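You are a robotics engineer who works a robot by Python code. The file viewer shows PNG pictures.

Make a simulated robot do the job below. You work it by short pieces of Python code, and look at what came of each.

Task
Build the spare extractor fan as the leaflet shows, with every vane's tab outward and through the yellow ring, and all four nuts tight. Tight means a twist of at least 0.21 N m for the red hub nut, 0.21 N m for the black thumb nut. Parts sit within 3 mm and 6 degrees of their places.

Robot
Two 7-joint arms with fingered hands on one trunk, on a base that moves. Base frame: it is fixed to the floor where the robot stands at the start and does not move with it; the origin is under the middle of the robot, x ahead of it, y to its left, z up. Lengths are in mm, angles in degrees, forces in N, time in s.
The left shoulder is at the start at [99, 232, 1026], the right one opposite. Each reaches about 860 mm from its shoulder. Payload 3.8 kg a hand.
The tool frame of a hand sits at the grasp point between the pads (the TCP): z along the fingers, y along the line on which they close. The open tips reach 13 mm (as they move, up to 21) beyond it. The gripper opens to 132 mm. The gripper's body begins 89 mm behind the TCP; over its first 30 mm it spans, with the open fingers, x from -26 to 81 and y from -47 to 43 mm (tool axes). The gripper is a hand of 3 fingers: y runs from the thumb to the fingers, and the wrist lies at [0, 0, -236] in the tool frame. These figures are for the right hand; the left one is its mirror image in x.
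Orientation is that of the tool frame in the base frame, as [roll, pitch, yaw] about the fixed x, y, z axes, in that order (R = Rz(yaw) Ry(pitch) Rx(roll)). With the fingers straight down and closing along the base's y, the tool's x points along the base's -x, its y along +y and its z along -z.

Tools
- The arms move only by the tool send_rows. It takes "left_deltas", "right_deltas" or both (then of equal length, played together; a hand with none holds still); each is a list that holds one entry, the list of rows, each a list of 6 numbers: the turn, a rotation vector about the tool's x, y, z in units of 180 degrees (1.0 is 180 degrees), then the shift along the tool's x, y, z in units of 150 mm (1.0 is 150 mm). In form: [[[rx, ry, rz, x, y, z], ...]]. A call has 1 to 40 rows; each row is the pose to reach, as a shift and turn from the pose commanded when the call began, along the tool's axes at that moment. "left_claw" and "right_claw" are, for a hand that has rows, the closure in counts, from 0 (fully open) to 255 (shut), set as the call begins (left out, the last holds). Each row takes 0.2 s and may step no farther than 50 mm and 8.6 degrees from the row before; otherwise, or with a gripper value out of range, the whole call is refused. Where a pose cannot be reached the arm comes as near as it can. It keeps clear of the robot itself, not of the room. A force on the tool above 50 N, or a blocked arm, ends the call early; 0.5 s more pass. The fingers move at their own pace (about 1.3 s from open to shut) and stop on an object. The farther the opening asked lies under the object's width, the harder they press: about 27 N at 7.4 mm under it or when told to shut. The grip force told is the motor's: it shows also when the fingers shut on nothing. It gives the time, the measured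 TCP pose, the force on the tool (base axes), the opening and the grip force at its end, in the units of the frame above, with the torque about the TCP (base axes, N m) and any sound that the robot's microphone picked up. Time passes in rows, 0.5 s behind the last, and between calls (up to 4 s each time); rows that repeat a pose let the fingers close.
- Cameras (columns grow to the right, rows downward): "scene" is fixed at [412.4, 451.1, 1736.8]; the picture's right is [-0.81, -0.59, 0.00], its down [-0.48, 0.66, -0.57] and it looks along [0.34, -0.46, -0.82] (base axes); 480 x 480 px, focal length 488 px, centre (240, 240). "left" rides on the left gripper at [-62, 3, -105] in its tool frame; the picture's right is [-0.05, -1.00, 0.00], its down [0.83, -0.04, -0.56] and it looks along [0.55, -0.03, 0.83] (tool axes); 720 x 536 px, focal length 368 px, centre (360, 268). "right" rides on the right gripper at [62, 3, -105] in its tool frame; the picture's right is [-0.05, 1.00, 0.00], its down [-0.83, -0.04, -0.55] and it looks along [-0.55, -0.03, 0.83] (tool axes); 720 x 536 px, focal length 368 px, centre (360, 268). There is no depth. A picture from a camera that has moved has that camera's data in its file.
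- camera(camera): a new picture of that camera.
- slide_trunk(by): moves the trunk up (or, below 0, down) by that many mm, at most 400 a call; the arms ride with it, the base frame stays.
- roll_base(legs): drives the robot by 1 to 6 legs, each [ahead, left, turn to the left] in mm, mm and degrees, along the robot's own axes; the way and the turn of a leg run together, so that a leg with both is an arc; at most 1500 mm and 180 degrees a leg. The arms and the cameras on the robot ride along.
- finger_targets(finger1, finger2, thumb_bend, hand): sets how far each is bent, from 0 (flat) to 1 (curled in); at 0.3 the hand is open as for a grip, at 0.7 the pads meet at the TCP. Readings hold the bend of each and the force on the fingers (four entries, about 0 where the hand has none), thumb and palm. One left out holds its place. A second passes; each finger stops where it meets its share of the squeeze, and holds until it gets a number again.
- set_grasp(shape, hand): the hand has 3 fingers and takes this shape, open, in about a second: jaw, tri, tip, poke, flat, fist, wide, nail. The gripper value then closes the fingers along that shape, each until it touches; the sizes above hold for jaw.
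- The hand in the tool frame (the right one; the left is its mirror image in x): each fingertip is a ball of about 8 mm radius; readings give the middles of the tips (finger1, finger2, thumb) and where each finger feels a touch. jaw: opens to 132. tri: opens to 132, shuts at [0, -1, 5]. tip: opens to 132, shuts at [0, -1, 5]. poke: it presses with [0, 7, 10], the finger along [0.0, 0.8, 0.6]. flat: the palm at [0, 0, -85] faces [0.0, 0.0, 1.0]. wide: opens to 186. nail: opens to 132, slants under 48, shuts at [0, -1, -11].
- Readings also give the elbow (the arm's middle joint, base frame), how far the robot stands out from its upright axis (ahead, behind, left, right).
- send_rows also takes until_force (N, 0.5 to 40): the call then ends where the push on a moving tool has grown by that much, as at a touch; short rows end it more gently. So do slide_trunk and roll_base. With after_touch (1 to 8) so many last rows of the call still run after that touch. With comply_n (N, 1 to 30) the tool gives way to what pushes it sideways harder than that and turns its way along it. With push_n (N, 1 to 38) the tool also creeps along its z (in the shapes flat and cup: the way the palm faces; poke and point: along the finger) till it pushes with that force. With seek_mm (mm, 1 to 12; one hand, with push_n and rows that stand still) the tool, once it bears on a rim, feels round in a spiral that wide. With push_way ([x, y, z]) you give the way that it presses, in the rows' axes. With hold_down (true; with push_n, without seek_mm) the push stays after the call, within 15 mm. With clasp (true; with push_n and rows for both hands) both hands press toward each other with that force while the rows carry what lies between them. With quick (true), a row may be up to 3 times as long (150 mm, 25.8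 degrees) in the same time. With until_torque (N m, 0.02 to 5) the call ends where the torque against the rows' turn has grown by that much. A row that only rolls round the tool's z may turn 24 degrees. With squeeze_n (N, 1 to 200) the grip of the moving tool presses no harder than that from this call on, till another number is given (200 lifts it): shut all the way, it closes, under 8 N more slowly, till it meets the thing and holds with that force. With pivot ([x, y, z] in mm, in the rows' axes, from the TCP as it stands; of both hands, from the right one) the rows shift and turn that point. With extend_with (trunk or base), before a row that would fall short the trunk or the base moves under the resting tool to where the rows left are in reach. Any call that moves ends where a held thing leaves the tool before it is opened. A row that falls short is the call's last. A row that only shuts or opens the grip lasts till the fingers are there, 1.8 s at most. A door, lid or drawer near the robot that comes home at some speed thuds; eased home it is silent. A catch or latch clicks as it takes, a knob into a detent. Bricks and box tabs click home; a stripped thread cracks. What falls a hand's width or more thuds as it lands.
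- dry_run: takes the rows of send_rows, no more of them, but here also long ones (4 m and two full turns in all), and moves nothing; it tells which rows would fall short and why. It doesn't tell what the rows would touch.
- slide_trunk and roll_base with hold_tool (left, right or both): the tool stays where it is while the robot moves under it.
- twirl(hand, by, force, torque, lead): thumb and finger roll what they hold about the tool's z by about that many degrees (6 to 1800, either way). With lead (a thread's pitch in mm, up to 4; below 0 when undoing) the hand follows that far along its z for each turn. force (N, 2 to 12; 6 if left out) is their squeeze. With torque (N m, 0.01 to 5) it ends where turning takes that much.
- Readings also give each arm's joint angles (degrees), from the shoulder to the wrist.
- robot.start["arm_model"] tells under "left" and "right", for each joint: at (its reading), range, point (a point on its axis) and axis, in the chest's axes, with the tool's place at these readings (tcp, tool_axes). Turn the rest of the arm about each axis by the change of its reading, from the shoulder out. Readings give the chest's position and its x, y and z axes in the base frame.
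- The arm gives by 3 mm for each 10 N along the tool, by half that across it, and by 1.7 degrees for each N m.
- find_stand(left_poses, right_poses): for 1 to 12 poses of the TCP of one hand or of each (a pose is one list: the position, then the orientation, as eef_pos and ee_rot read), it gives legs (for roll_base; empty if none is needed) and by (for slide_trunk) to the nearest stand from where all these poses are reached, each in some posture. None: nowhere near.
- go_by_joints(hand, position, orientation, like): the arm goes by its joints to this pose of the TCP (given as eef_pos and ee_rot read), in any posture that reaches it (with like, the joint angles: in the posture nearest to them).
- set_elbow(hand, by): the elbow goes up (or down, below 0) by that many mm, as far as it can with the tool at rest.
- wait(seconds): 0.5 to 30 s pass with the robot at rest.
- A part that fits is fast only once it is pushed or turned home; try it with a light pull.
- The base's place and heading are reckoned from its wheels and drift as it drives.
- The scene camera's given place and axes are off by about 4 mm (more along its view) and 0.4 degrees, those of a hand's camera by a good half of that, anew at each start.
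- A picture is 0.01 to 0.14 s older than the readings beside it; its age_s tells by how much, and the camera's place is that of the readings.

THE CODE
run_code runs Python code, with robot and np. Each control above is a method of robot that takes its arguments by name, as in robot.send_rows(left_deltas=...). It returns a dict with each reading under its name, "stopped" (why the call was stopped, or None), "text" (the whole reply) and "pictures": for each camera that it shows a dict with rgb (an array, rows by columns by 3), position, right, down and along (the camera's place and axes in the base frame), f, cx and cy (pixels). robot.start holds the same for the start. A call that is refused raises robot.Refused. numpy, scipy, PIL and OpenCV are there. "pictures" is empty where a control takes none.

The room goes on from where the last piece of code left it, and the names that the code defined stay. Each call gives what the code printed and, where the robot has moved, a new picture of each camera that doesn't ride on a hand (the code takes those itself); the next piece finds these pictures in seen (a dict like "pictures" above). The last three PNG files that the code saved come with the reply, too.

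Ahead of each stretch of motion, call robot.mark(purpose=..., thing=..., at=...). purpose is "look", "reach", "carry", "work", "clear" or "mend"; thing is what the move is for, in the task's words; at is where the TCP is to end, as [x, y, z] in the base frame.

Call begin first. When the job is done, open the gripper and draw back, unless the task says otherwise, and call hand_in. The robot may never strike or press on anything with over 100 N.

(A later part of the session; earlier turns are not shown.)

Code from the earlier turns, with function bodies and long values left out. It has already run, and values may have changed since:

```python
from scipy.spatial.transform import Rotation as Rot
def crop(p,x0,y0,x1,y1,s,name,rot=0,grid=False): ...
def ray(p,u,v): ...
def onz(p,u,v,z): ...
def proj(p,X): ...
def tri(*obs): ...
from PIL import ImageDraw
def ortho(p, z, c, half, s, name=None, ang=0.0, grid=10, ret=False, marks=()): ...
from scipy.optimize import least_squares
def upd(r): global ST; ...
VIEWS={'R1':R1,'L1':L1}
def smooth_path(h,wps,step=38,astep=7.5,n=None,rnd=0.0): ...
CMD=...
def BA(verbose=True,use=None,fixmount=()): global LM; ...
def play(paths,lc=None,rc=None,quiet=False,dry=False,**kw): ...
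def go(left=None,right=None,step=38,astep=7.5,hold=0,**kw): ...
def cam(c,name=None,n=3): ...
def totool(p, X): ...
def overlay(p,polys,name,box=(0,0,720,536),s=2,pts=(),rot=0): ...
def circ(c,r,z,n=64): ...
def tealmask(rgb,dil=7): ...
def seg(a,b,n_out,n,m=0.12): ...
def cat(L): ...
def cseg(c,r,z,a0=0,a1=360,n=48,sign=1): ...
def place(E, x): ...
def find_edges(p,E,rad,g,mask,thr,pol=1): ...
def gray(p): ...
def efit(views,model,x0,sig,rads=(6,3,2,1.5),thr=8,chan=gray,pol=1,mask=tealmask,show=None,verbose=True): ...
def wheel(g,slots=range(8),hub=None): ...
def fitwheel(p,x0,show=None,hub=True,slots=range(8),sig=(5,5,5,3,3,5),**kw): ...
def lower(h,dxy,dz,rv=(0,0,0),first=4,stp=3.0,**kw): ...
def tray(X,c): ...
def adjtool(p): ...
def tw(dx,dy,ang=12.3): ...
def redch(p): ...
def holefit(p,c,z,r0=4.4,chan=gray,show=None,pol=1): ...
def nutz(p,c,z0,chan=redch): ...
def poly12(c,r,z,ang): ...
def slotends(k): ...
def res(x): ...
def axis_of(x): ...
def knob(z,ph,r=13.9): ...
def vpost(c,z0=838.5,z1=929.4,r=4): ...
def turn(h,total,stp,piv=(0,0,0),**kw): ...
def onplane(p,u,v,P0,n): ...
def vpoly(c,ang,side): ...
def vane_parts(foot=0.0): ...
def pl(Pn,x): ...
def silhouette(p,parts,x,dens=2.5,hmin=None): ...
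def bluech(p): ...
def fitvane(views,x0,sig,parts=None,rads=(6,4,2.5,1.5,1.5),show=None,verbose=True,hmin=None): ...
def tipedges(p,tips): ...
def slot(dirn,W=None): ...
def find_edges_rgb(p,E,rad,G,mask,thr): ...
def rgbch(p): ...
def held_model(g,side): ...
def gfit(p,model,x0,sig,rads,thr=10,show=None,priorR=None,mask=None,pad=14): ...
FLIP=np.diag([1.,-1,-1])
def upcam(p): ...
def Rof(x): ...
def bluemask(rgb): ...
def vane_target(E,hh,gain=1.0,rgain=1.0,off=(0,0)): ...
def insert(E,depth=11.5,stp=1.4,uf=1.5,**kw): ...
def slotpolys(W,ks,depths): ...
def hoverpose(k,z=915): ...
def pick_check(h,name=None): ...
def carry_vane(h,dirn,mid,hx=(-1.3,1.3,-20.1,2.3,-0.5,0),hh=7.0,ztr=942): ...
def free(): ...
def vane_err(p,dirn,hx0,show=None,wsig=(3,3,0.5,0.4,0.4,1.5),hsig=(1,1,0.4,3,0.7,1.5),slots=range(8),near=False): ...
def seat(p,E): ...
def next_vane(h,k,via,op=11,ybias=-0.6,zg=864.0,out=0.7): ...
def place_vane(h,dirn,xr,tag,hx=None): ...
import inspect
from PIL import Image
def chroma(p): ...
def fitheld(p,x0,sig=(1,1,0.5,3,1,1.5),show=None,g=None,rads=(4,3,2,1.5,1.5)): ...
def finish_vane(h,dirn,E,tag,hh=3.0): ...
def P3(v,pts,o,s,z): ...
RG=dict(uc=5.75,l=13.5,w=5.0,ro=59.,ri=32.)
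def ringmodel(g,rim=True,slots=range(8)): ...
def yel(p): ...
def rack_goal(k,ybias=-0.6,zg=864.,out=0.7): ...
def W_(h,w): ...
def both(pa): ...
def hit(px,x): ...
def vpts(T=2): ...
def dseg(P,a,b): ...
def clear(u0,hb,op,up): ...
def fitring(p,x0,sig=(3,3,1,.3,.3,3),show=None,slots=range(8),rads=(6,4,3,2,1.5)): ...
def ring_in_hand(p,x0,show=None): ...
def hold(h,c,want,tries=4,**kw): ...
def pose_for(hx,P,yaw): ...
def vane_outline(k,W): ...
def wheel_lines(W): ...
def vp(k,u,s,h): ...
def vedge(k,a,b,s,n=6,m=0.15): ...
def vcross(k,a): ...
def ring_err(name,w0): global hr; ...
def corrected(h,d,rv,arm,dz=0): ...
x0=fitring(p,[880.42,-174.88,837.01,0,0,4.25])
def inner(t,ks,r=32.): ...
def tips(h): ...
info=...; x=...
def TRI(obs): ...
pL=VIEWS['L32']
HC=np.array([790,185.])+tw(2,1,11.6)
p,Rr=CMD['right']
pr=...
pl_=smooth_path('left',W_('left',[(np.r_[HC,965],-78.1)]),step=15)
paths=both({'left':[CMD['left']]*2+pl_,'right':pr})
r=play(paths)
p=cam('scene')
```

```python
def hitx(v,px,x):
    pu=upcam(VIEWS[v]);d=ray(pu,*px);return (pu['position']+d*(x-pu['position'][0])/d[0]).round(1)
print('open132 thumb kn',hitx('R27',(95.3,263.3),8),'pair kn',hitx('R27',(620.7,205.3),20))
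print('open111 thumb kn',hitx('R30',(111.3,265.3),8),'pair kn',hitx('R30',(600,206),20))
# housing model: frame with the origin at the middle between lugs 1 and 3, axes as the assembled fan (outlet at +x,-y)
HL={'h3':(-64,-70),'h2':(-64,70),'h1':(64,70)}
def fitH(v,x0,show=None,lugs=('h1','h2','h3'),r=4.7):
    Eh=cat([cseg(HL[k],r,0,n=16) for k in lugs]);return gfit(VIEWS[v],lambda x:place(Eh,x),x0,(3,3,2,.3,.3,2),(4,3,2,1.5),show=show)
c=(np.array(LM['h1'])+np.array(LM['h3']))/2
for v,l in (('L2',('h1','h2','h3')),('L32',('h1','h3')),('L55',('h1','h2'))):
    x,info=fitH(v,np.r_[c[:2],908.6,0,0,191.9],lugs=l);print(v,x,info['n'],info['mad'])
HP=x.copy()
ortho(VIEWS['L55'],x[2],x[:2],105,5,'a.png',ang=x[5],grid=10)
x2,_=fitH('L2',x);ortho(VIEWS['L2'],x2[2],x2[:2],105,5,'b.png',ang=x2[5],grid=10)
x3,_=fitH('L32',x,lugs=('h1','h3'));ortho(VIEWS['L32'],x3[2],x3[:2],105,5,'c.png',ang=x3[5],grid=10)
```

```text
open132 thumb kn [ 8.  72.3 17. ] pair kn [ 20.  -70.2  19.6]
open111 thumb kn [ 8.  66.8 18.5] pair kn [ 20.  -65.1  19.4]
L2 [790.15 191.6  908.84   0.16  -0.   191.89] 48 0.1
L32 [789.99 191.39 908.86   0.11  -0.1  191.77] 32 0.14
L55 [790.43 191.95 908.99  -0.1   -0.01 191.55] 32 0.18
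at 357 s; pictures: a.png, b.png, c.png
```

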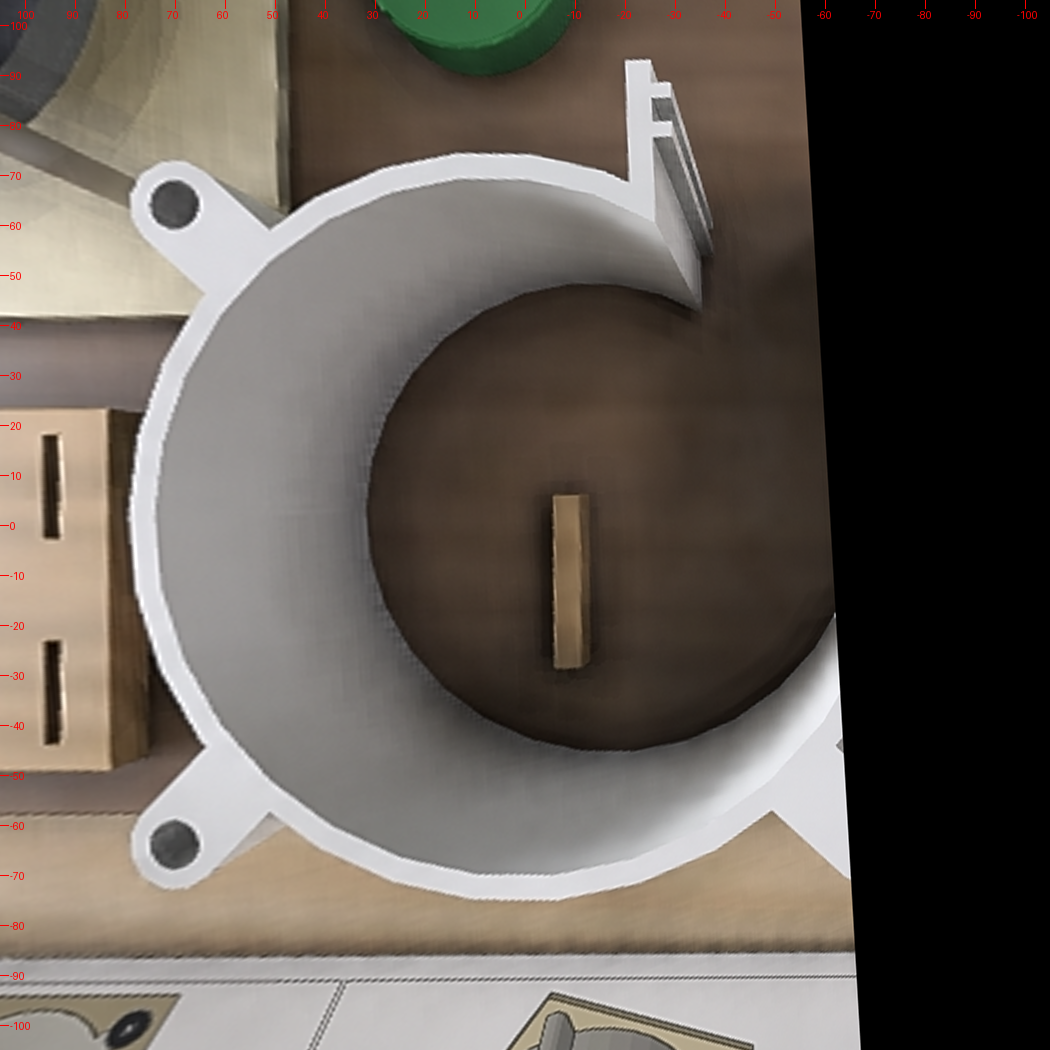

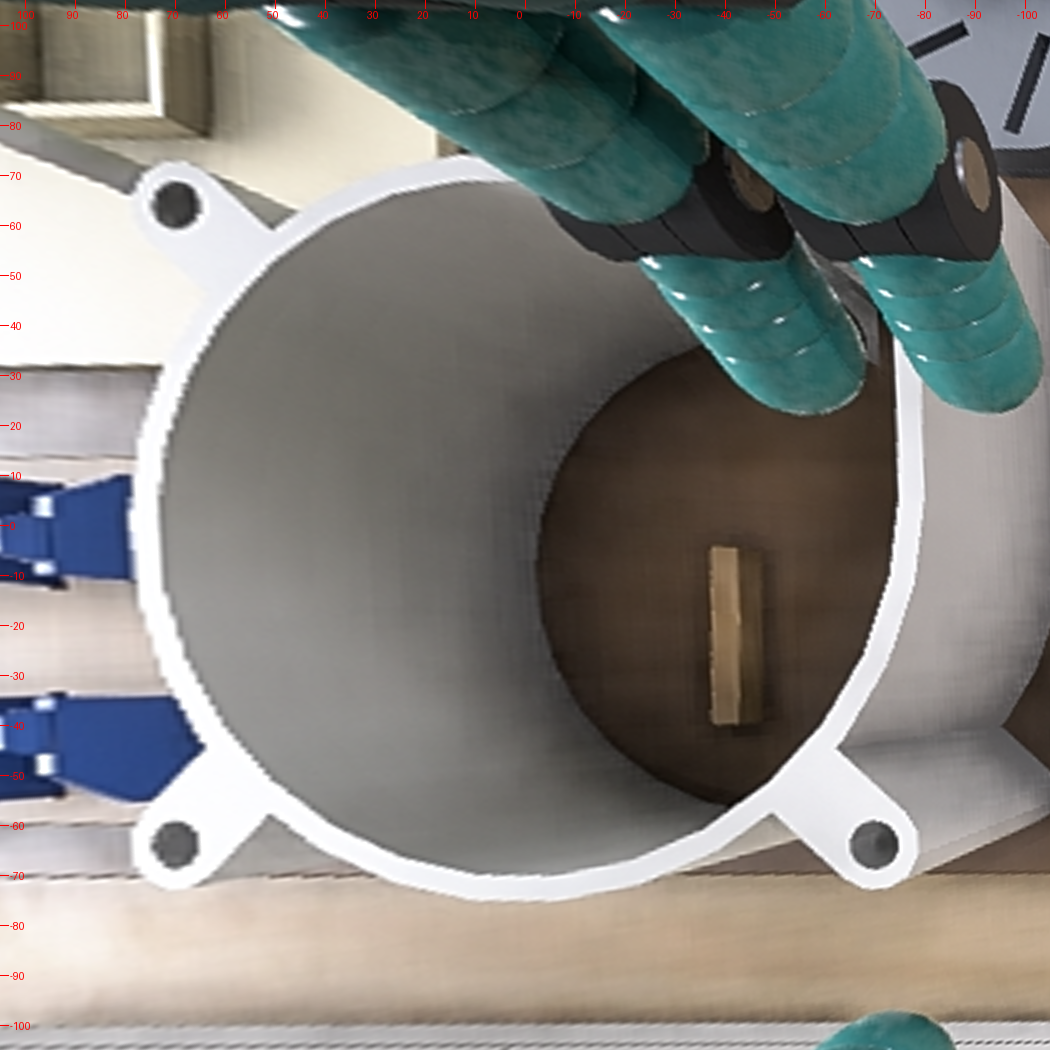

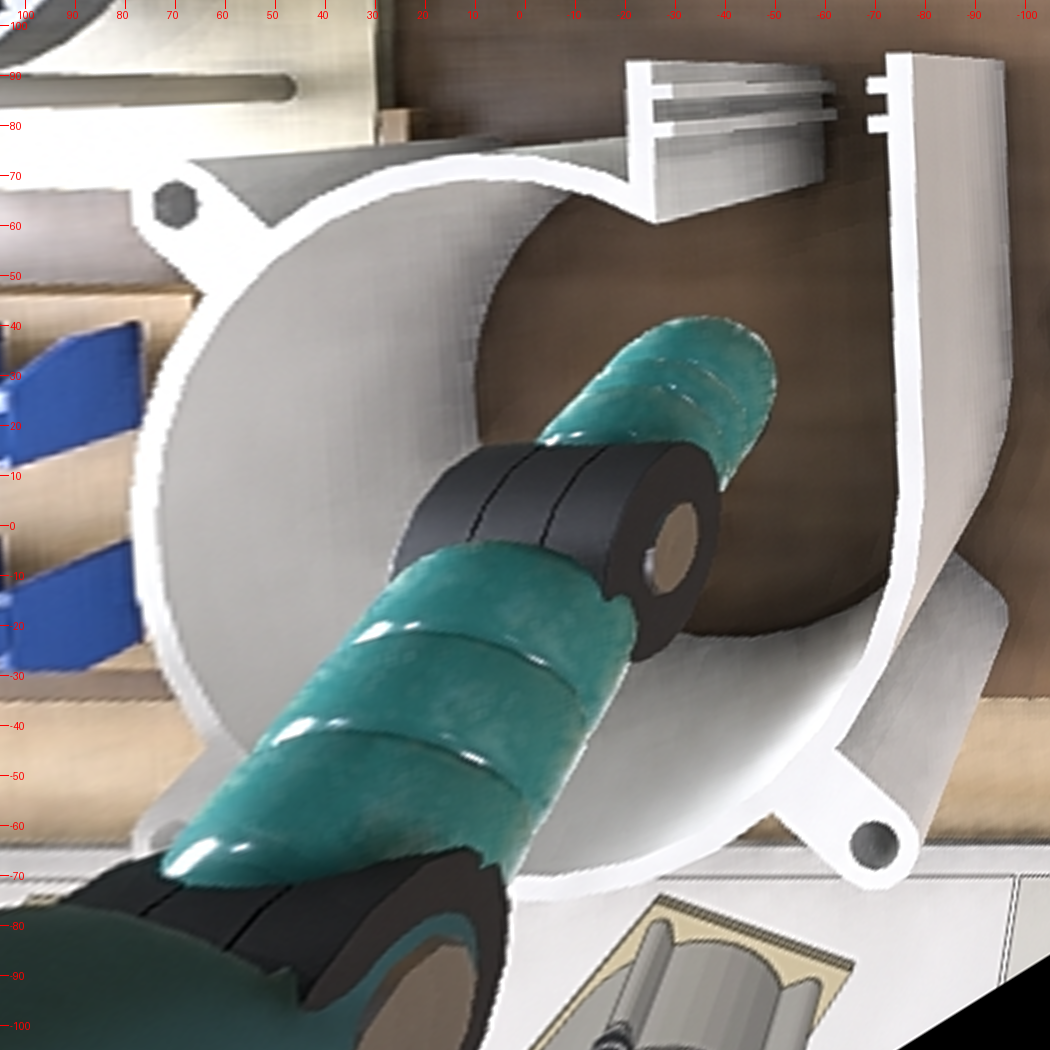

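```python
g=pl(np.array([[-0.3,4.5,0]]),np.r_[HP[:3],0,0,191.75])[0];g[2]=899.3
t=VIEWS['L55']['tool'][0];off=CMD['left'][0]-t;print(g,off)
robot.mark(purpose="reach",thing="white housing",at=g.round(1).tolist())
r=go(left=[(np.r_[g[:2]+0.5*off[:2],930],-78.25),(np.r_[g[:2]+0.5*off[:2],g[2]],-78.25)],step=14,lc=24)
print(r['left_fingertips'],r['left_finger forces'])
p=cam('left','L56');Image.fromarray(p['rgb']).resize((1440,1072),Image.BICUBIC).save('a.png')
x,info=fitH('L56',HP,lugs=('h1','h2'),show='b.png');print(x,info,totool(p,pl(np.array([[-0.3,4.5,0]]),x)[0]))
```

```text
[791.64 187.61 899.3 ] [ 1.29  0.76 -0.17]
left pos [791.4, 187.2, 899.2] rot [179.7, -0.1, -78.0] err [-0.9 -0.8 -0.1] F [0.4, 0.6, 0.3] T [0.01, 0.02, -0.02] open 169.0 grip 0.0
   ['clock: 359.2'] | stopped: None
[[-11.9, 90.6, -5.8], [12.6, 91.8, -6.8], [0.4, -92.5, -8.4]] [0.0, 0.0, 0.0, 0.0, 0.0, 0.0]
cam L56 tool [791.49 187.18 899.44] camerr [-1.5 -1.6  0.5]
[791.18 191.39 908.55  -0.26  -0.05 191.48] {'n': 32, 'N': 32, 'mad': 0.27, 'sd': array([0.66, 0.26, 0.38, 0.28, 0.27, 0.37])} [ 0.34 -0.82 -9.13]
at 359 s; pictures: scene, a.png, b.png
```

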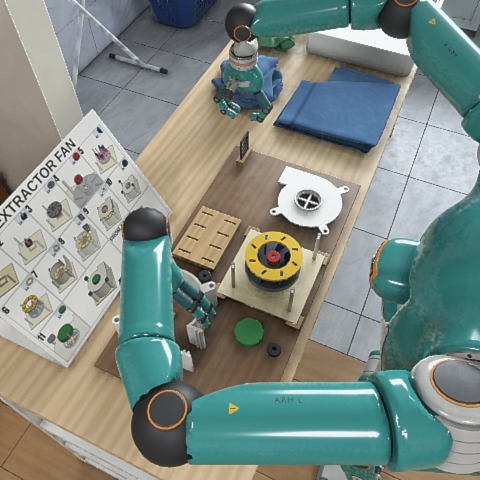

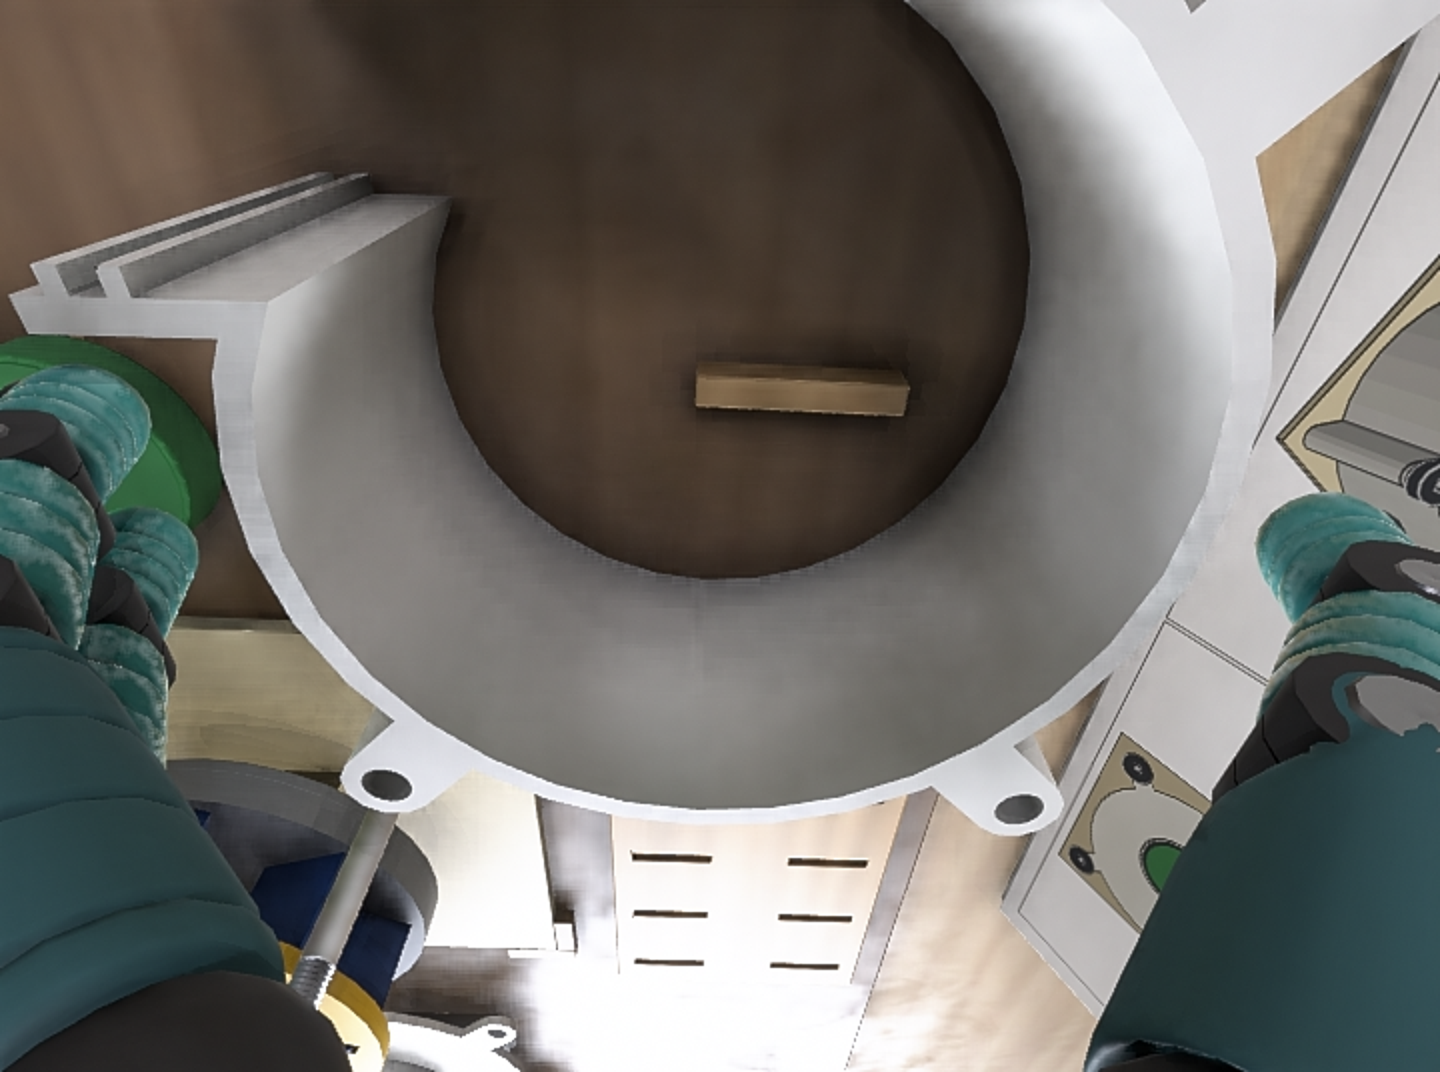

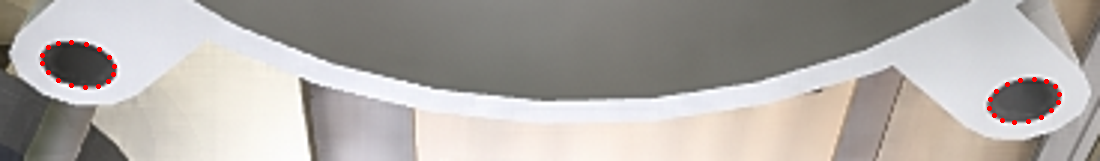

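```python
p=VIEWS['L56'];HH=78.0
x56=np.r_[x[:3],0,0,x[5]]
x56,info=gfit(p,lambda x:place(cat([cseg(HL[k],4.7,0,n=16) for k in ('h1','h2')]),x),np.r_[HP[:2],908.8,0,0,191.7],(2,2,.5,.1,.1,.3),(4,3,2,1.5));print(x56,info['mad'])
def tolocal(X,x): return (np.array(X)-x[:3])@Rof(x)
def trace(p,x,pts,z,o=(0,0),s=2,step=5,rad=4):
    """edge points near the polyline pts (picture), put on the plane z of the thing with pose x"""
    n_=Rof(x)[:,2];P0=x[:3]+n_*z
    Q=np.array([tolocal(onplane(p,*(np.array(o)+np.array(a)/s),P0,n_),x) for a in pts])
    E_=cat([seg(a,b,(0,0,1),max(2,int(np.linalg.norm(b-a)/step)),0.15) for a,b in zip(Q[:-1],Q[1:])])
    for rd in (rad,2):
        e,n,ok=find_edges_rgb(p,place(E_,x),rd,rgbch(p),None,8)
        E_=(np.array([tolocal(onplane(p,*a,P0,n_),x) for a in e])[ok],E_[1][ok],E_[2][ok])
    return E_
top_in=trace(p,x56,[(267,305),(256,370),(256,480),(284,578),(340,655),(420,722),(520,770),(620,800),(715,811),(815,803),(915,778),(1005,738),(1095,675),(1160,590),(1210,490),(1230,385),(1226,265),(1205,165),(1150,60)],0)
top_out=trace(p,x56,[(213,370),(222,480),(253,578),(310,660)],0),trace(p,x56,[(520,785),(620,814),(715,825),(815,817)],0)
bot_in=trace(p,x56,[(446,205),(435,255),(436,335),(455,410),(492,478),(550,535),(620,567),(715,579),(800,568),(880,538),(950,480),(998,410),(1025,335),(1029,255),(1018,170),(990,100),(950,42)],-HH)
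tong=trace(p,x56,[(135,298),(265,302)],0),trace(p,x56,[(35,334),(214,340)],0),trace(p,x56,[(372,194),(448,197)],-HH)
HM=cat([top_in,*top_out,bot_in,*tong]+[cseg(HL[k],4.7,0,n=16) for k in ('h1','h2')])
r_t=np.hypot(*top_in[0][:,:2].T);a_t=np.degrees(np.arctan2(top_in[0][:,1],top_in[0][:,0]))%360;r_b=np.hypot(*bot_in[0][:,:2].T);a_b=np.degrees(np.arctan2(bot_in[0][:,1],bot_in[0][:,0]))%360
o=np.argsort(a_t);print('bottom-top radius',[(int(a),round(float(b-np.interp(a,a_t[o],r_t[o])),1)) for a,b in zip(a_b,r_b)][::4])
def up_of(p,x):
    t,Rr=adjtool(p);Ru=Rr@FLIP;Rl=Ru.T@Rof(x);yaw=np.degrees(np.arctan2(Rl[1,0],Rl[0,0]));rv=np.degrees(Rot.from_matrix(Rl@Rot.from_euler('z',-yaw,degrees=True).as_matrix()).as_rotvec())
    return np.r_[Ru.T@(x[:3]-t),rv[:2],yaw]
hh0=up_of(p,x56);print('in hand',hh0)
r=hold('left',255,12,tries=3,squeeze_n=22)
p=cam('left','L57');hh,info=gfit(upcam(p),lambda x:place(HM,x),hh0,(3,3,3,3,3,3),(8,5,3,2,1.5),show='a.png',mask=tealmask(p['rgb']));print(hh,info)
```

```text
[791.09 191.37 908.84  -0.02  -0.03 191.54] 0.26
bottom-top radius [(340, -0.0), (1, 0.0), (22, 0.1), (38, -0.1), (55, 0.2), (72, 0.1), (87, 0.2), (107, 0.1), (126, 0.0), (146, 0.2), (164, -0.1), (184, 0.1), (205, -0.2), (223, 0.1)]
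in hand [ -4.17   0.45   9.4    0.14   0.06 -90.32]
left pos [791.0, 188.2, 901.2] rot [179.8, -0.1, -78.0] err [-1.3  0.2  1.9] F [-1.0, 0.0, 2.7] T [-0.01, -0.1, -0.03] open 147.4 grip 21.9
   ['clock: 360.5'] | stopped: None
   tips [[-11.4, 80.2, 2.7], [11.9, 80.6, 1.2], [-0.8, -81.7, 0.2]] ff [7.2, 7.4, 0.0, 0.0, 14.7, 0.0] {'left_touch': [[-9.9, 73.2, -6.1], [9.7, 74.6, -6.0], [-0.2, -74.9, -6.1]]}
cam L57 tool [791.29 188.28 900.61] camerr [-1.8  0.6  2.2]
[ -4.18   0.39   7.99   0.1    0.07 -90.34] {'n': 149, 'N': 163, 'mad': 0.12, 'sd': array([0.07, 0.07, 0.04, 0.05, 0.05, 0.06])}
at 361 s; pictures: scene, a.png
```

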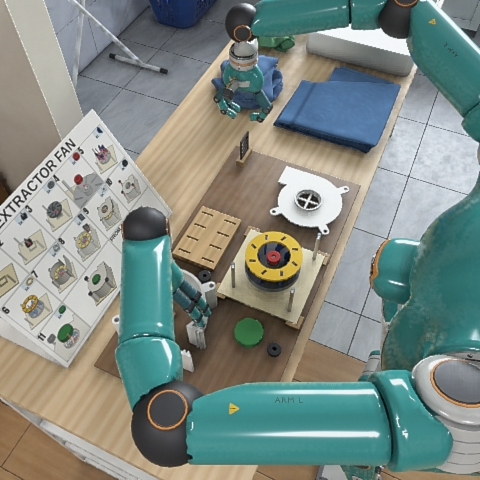

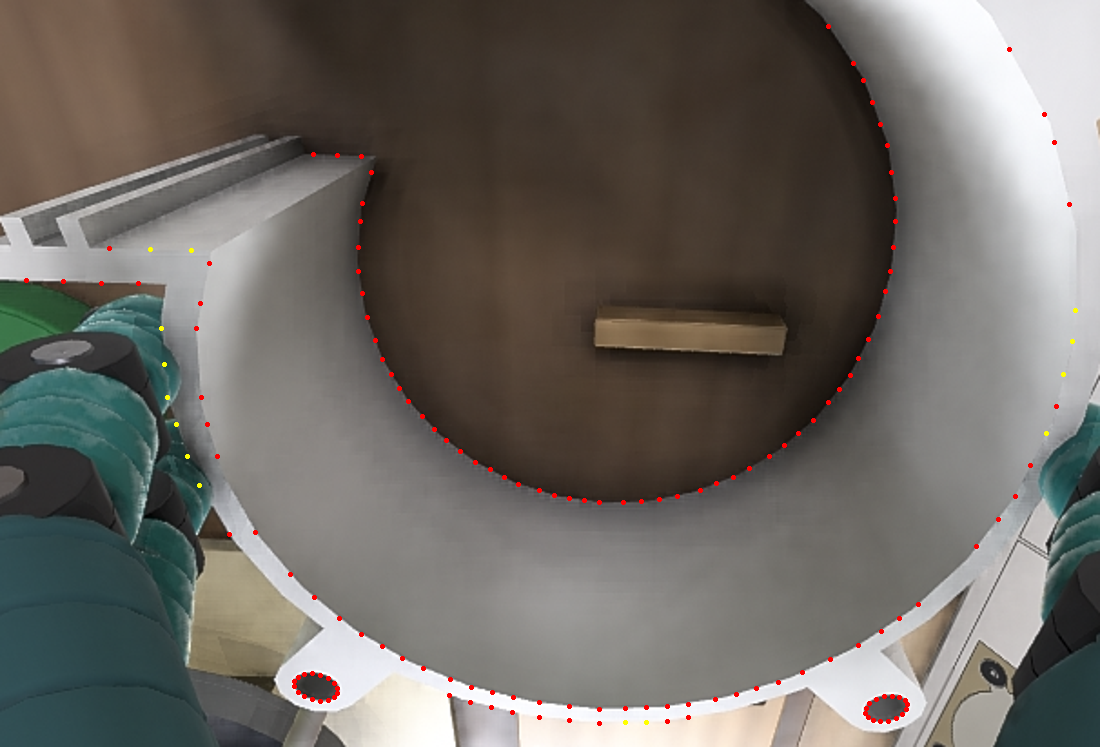

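```python
robot.mark(purpose="carry",thing="white housing",at=[684,-22,910])
p0,R0=CMD['left']
r=play({'left':[(p0+[0,0,z],R0) for z in (3,6,10)]})
print(r['left_fingertips'],r['left_finger forces'],r.get('left_touch'))
def house_in_hand(name,h0,show=None,rads=(8,5,3,2,1.5)):
    p=cam('left',name);hh,info=gfit(upcam(p),lambda x:place(HM,x),h0,(3,3,3,3,3,3),rads,show=show,mask=tealmask(p['rgb']));print('housing in hand',hh,info['n'],info['mad']);return hh,p
hh,p=house_in_hand('L58',hh,'a.png')
```

```text
left pos [791.5, 187.2, 910.0] rot [179.8, -0.1, -77.9] err [-0.8 -0.8  0.7] F [0.2, -0.9, -2.9] T [0.02, 0.01, 0.0] open 143.8 grip 21.5
   ['clock: 361.6'] | stopped: None
[[-11.4, 80.2, 2.7], [11.9, 80.6, 1.2], [-0.8, -81.7, 0.2]] [11.1, 11.7, 0.0, 0.0, 22.9, 0.1] [[-9.3, 73.1, -4.8], [10.0, 74.4, -4.7], [-0.7, -74.8, -4.7]]
cam L58 tool [791.84 187.69 909.75] camerr [-0.6 -0.2  0.7]
housing in hand [ -4.13  -0.01   7.21  -0.18   0.07 -90.33] 146 0.12
at 362 s; pictures: scene, a.png
```

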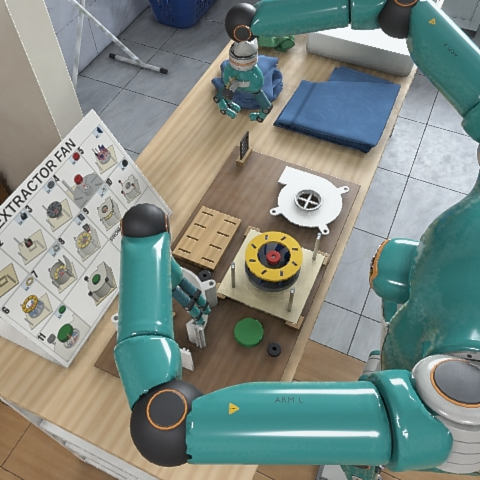

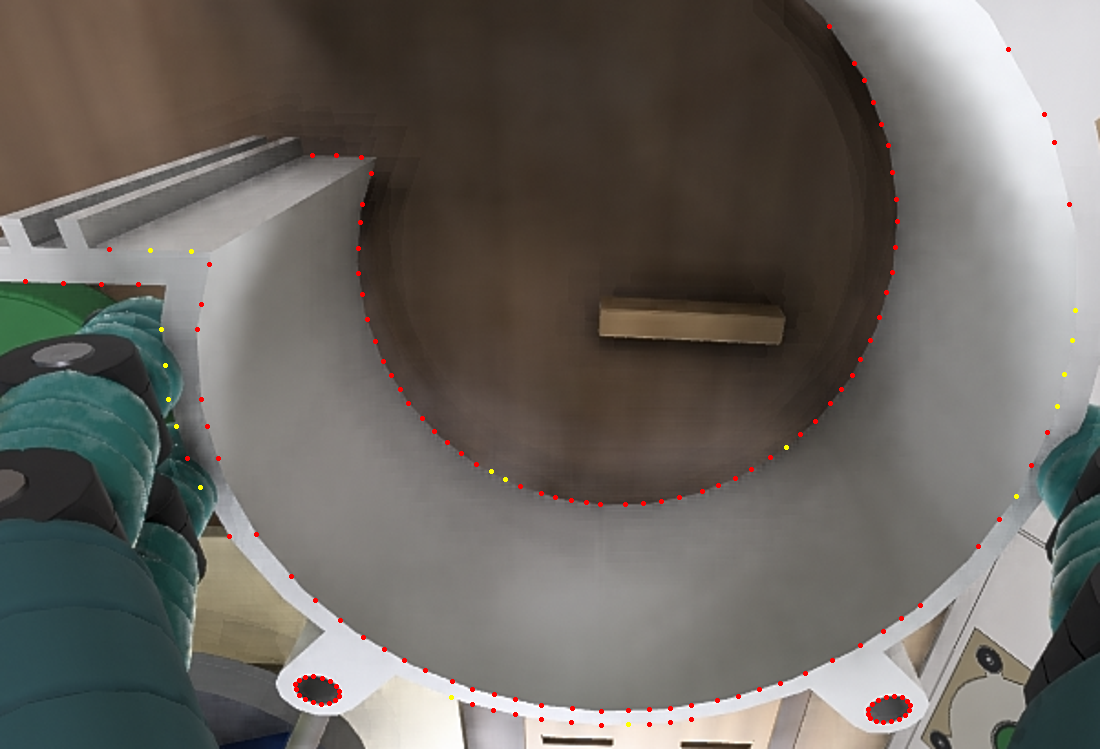

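```python
r=upd(robot.wait(seconds=1.0));print(r['left_opening'],r['left_finger_force'],r['left_finger forces'],r.get('left_touch'),r['left_mean force'],r['left_joint angles'])
hh,p=house_in_hand('L59',hh,rads=(4,2,1.5))
# posts as seen most recently
def postfit(v,X0,r=3.2):
    x,info=gfit(VIEWS[v],lambda x:cseg(x[:2],x[2],X0[2],n=16),[X0[0],X0[1],r],(3,3,1),(4,3,2,1.5));return x,info['mad']
crop(VIEWS['L55'],180,340,240,400,12,'a.png',grid=10)
overlay(VIEWS['L44f'],[circ(LM[k],4,LM[k][2]) for k in ('p1','p2','p3')],'b.png',s=1.6)
overlay(VIEWS['L41c'],[circ(LM[k],4,LM[k][2]) for k in ('p1','p2','p3')],'c.png',s=1.6)
```

```text
143.8 21.7 [11.1, 11.8, 0.0, 0.1, 23.0, 0.1] [[-9.9, 73.5, -5.2], [10.8, 74.2, -4.9], [0.2, -75.5, -6.0]] [-0.1, -0.06, -3.32] [92.5, 53.6, -72.4, 90.1, -90.0, 86.7, 58.4]
cam L59 tool [791.89 187.46 909.95] camerr [-0.6 -0.6  1. ]
housing in hand [ -4.14  -0.01   7.22  -0.17   0.12 -90.33] 143 0.13
at 363 s; pictures: scene, a.png, b.png, c.png
```

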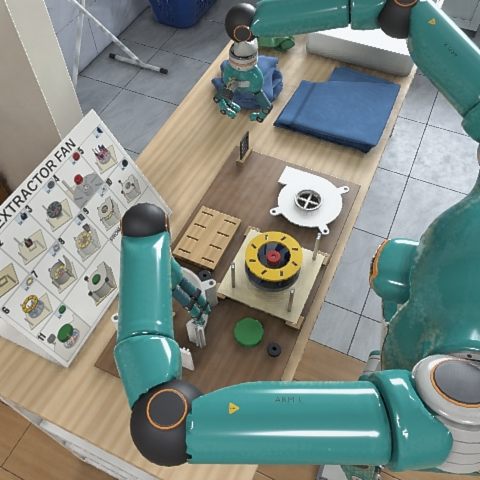

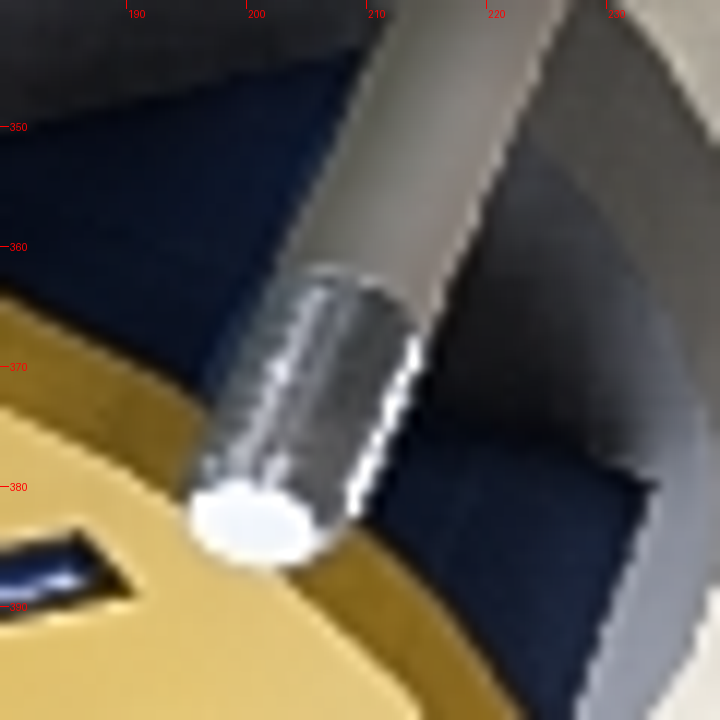

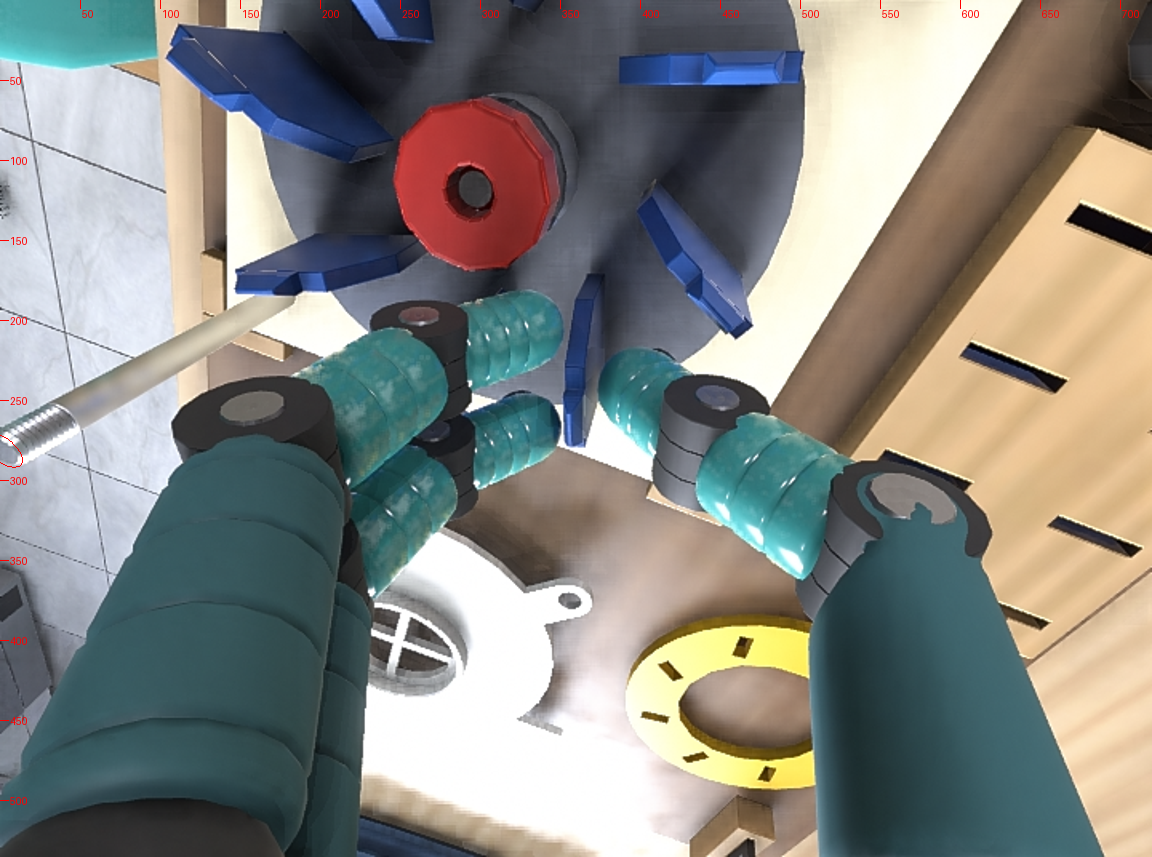

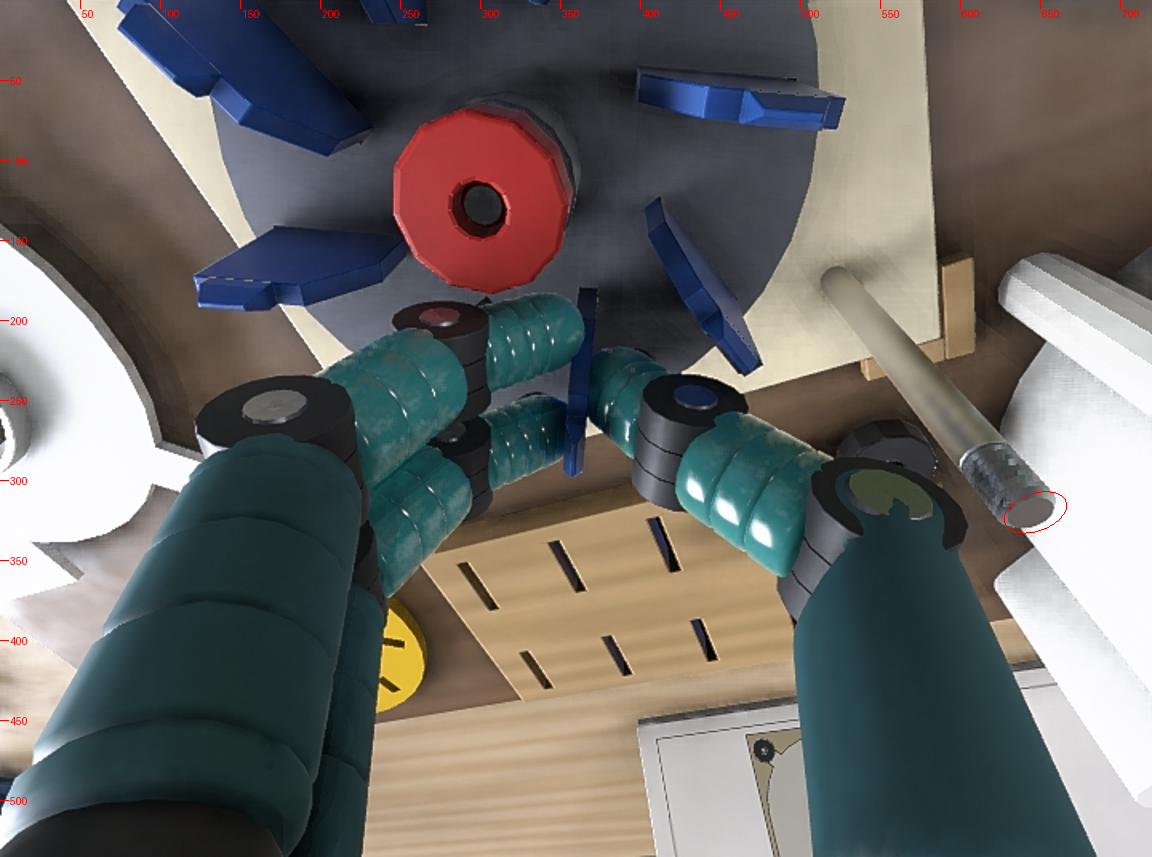

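```python
PZ=929.8;PLZ=838.5
def post_model(keys,cam_pos,x,zr=(845,912),top=True,n=8):
    """silhouette lines of the posts as seen from cam_pos, plus the tip's flat, for plate pose x (origin = middle between p1 and p3, on the plate)"""
    L=[]
    for k,opt in keys.items():
        c=pl(np.array([[*PLOC[k],0]]),x)[0];d=c[:2]-cam_pos[:2];D=np.linalg.norm(d);d/=D;nn=np.array([-d[1],d[0]]);s_=4/D
        if opt.get('z'):
            for s in (1,-1):
                e=c[:2]+4*(s*nn*np.sqrt(1-s_**2)-d*s_);L.append(seg((*e,opt['z'][0]),(*e,opt['z'][1]),(0,0,1),n,0))
        if opt.get('top'): L.append(cseg(c[:2],3.0,x[2]+PZ-PLZ,n=12))
    return cat(L)
PLOC={'p1':(-64,-70),'p2':(-64,70),'p3':(64,70)}
c=(np.array(LM['p1'])+np.array(LM['p3']))/2;PP=np.r_[c[:2],PLZ,0,0,10.2];print(PP)
pS=cam('scene','S2',n=4)
for v,f,box,s in (('R44','a.png',(0,0,720,400),1.8),('L55','b.png',(0,230,320,480),4),('S2','c.png',(205,220,340,330),9)):
    p=VIEWS[v];E_=post_model({k:dict(z=(840,917),top=1) for k in PLOC},p['position'],PP)
    x0,y0,x1,y1=box;im=Image.fromarray(p['rgb'][y0:y1,x0:x1]).resize((int((x1-x0)*s),int((y1-y0)*s)),Image.BICUBIC);d_=ImageDraw.Draw(im)
    for a in (proj(p,E_[0])-[x0,y0])*s: d_.ellipse([a[0]-1.5,a[1]-1.5,a[0]+1.5,a[1]+1.5],fill=(255,0,0))
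    im.save(f)
```

```text
[679.68 -25.92 838.5    0.     0.    10.2 ]
at 363 s; pictures: a.png, b.png, c.png
```

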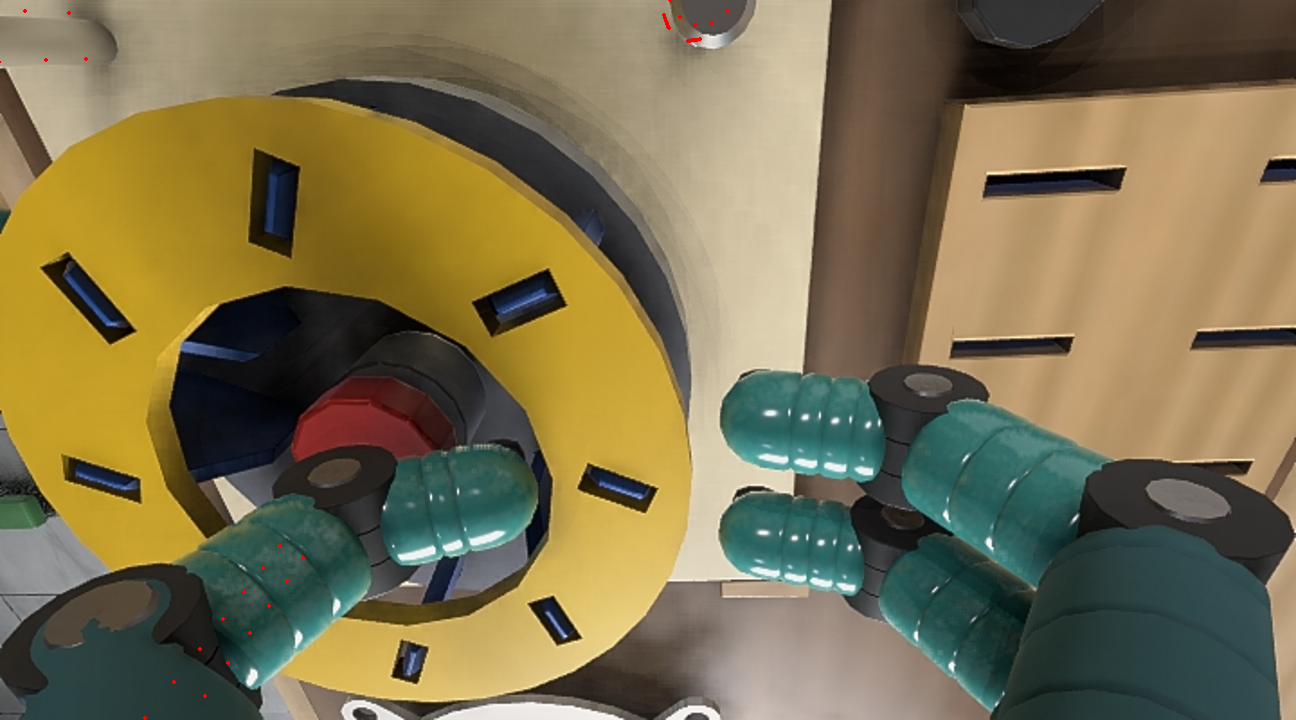

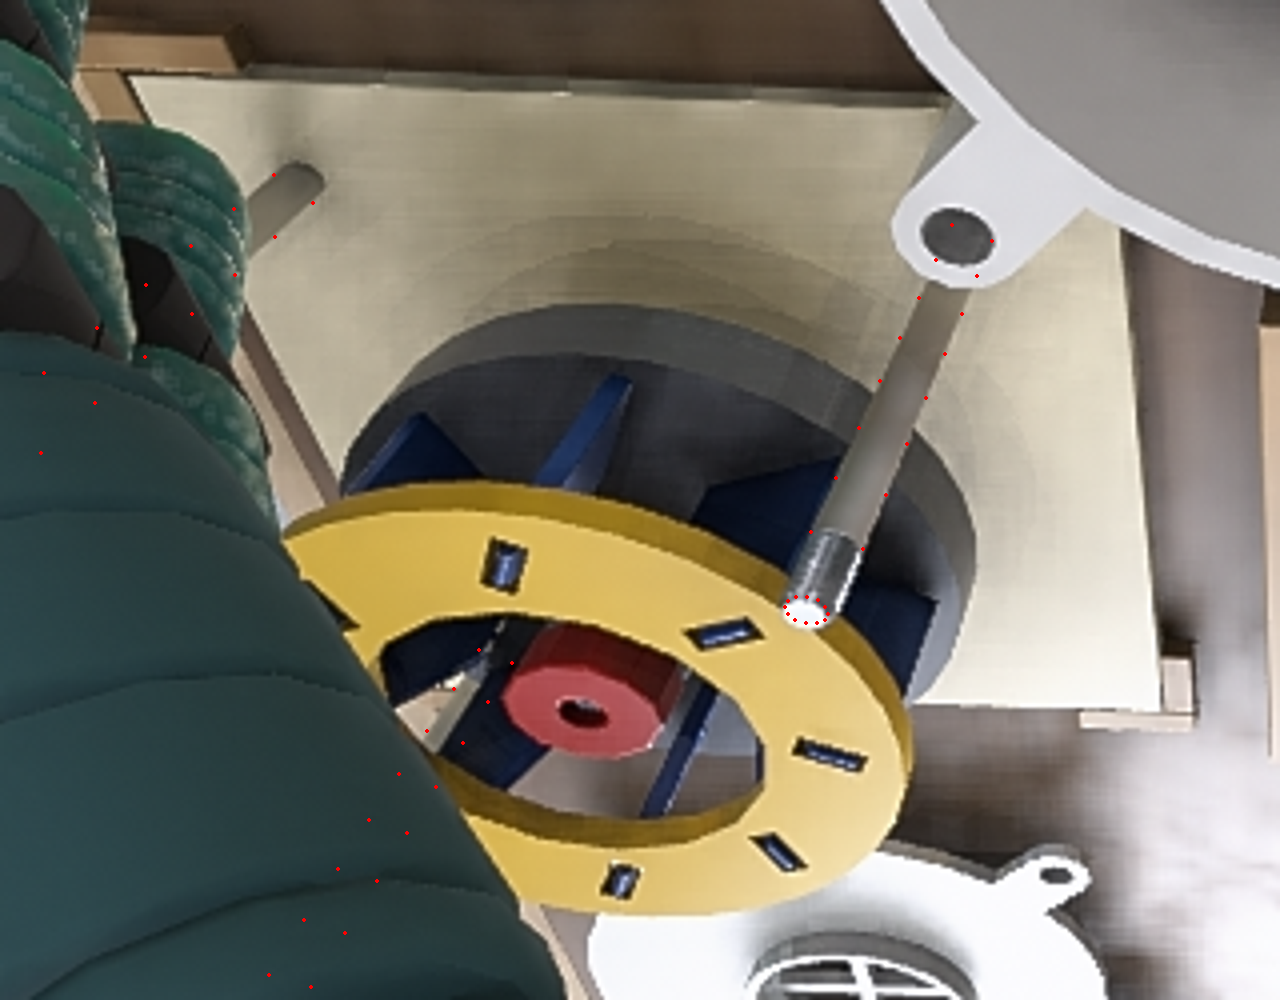

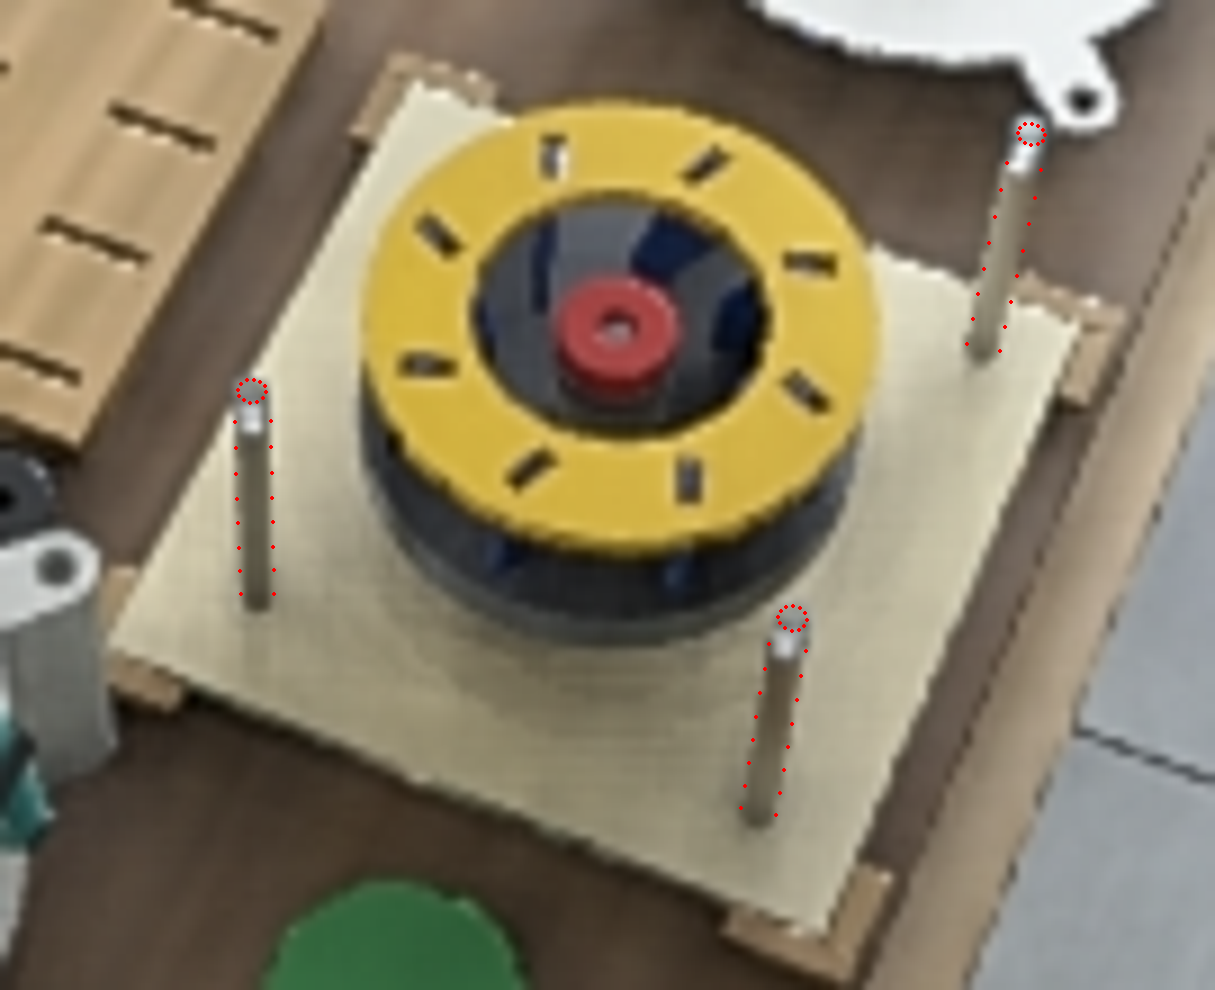

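```python
RW=np.array([684.3,-22,908.6,0,0,11.8])
def ringpose(p,x0,slots=range(8),sig=(3,3,1.5,.3,.3,2),show=None,rads=(4,3,2,1.5),rim=False):
    Em_=ringmodel(RG,rim=False,slots=slots)
    x,info=gfit(p,lambda x:place(Em_,x),x0,sig,rads,mask=tealmask(p['rgb']),show=show,thr=25);return x,info
res={}
for v,keys,sl,sg in (('R44',{'p3':dict(top=1),'p2':dict(z=(841,862))},range(8),(3,3,1.5,.3,.3,2)),('L55',{'p3':dict(z=(862,912),top=1),'p2':dict(z=(840,852))},(0,1,2,6,7),(3,3,1,.3,.3,2)),('S2',{k:dict(z=(843,912),top=0) for k in PLOC},range(8),(3,3,.2,.1,.1,2))):
    p=VIEWS[v];xr_,i1=ringpose(p,RW,sl,sg,rads=(3,2,1.5) if v=='S2' else (4,3,2,1.5))
    x0=np.r_[PP[:2]+xr_[:2]-RW[:2],PLZ+xr_[2]-RW[2],0,0,10.2]
    xp,i2=gfit(p,lambda x:post_model(keys,p['position'],x),x0,(2,2,.2,.1,.1,1),(2,1.5,1.25) if v=='S2' else (6,4,2,1.5),show='a.png' if v=='R44' else 'b.png' if v=='L55' else 'c.png')
    print(v,'ring',xr_,i1['mad'],'plate',xp,i2['n'],i2['mad'],i2['sd'].round(2),'ring in plate',tolocal(xr_[:3],np.r_[xp[:3],0,0,xp[5]]),xr_[5]-xp[5])
# plate edge yaw
for v,a,b in (('R44',(831/1.8,2/1.8),(806/1.8,365/1.8)),('L55',(1119/4,230+235/4),(1161/4,230+700/4)),('L55',(140/4,230+76/4),(945/4,230+108/4))):
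    A,B=onz(VIEWS[v],*a,PLZ),onz(VIEWS[v],*b,PLZ);print(v,np.degrees(np.arctan2(*(B-A)[1::-1]))%90)
```

```text
R44 ring [684.6  -22.53 908.65   0.06  -0.28  11.88] 0.08 plate [679.87 -27.08 838.55   0.     0.     9.96] 16 0.36 [0.08 0.06 0.2  0.1  0.1  0.05] ring in plate [ 5.44  3.67 70.1 ] 1.9228200465200729
L55 ring [683.2  -21.84 908.75  -0.1   -0.06  11.82] 0.08 plate [679.   -26.51 838.67   0.     0.     9.83] 43 0.13 [0.21 0.25 0.2  0.1  0.1  0.11] ring in plate [ 4.93  3.88 70.09] 1.9881650814612346
S2 ring [683.79 -22.19 908.6   -0.01   0.    11.89] 0.1 plate [680.24 -25.92 838.5    0.     0.    10.47] 48 0.14 [0.57 1.05 0.2  0.1  0.1  0.19] ring in plate [ 4.18  3.02 70.1 ] 1.422981606451362
R44 12.624423767538616
L55 12.021318624636606
L55 12.19470741290428
at 363 s; pictures: a.png, b.png, c.png
```

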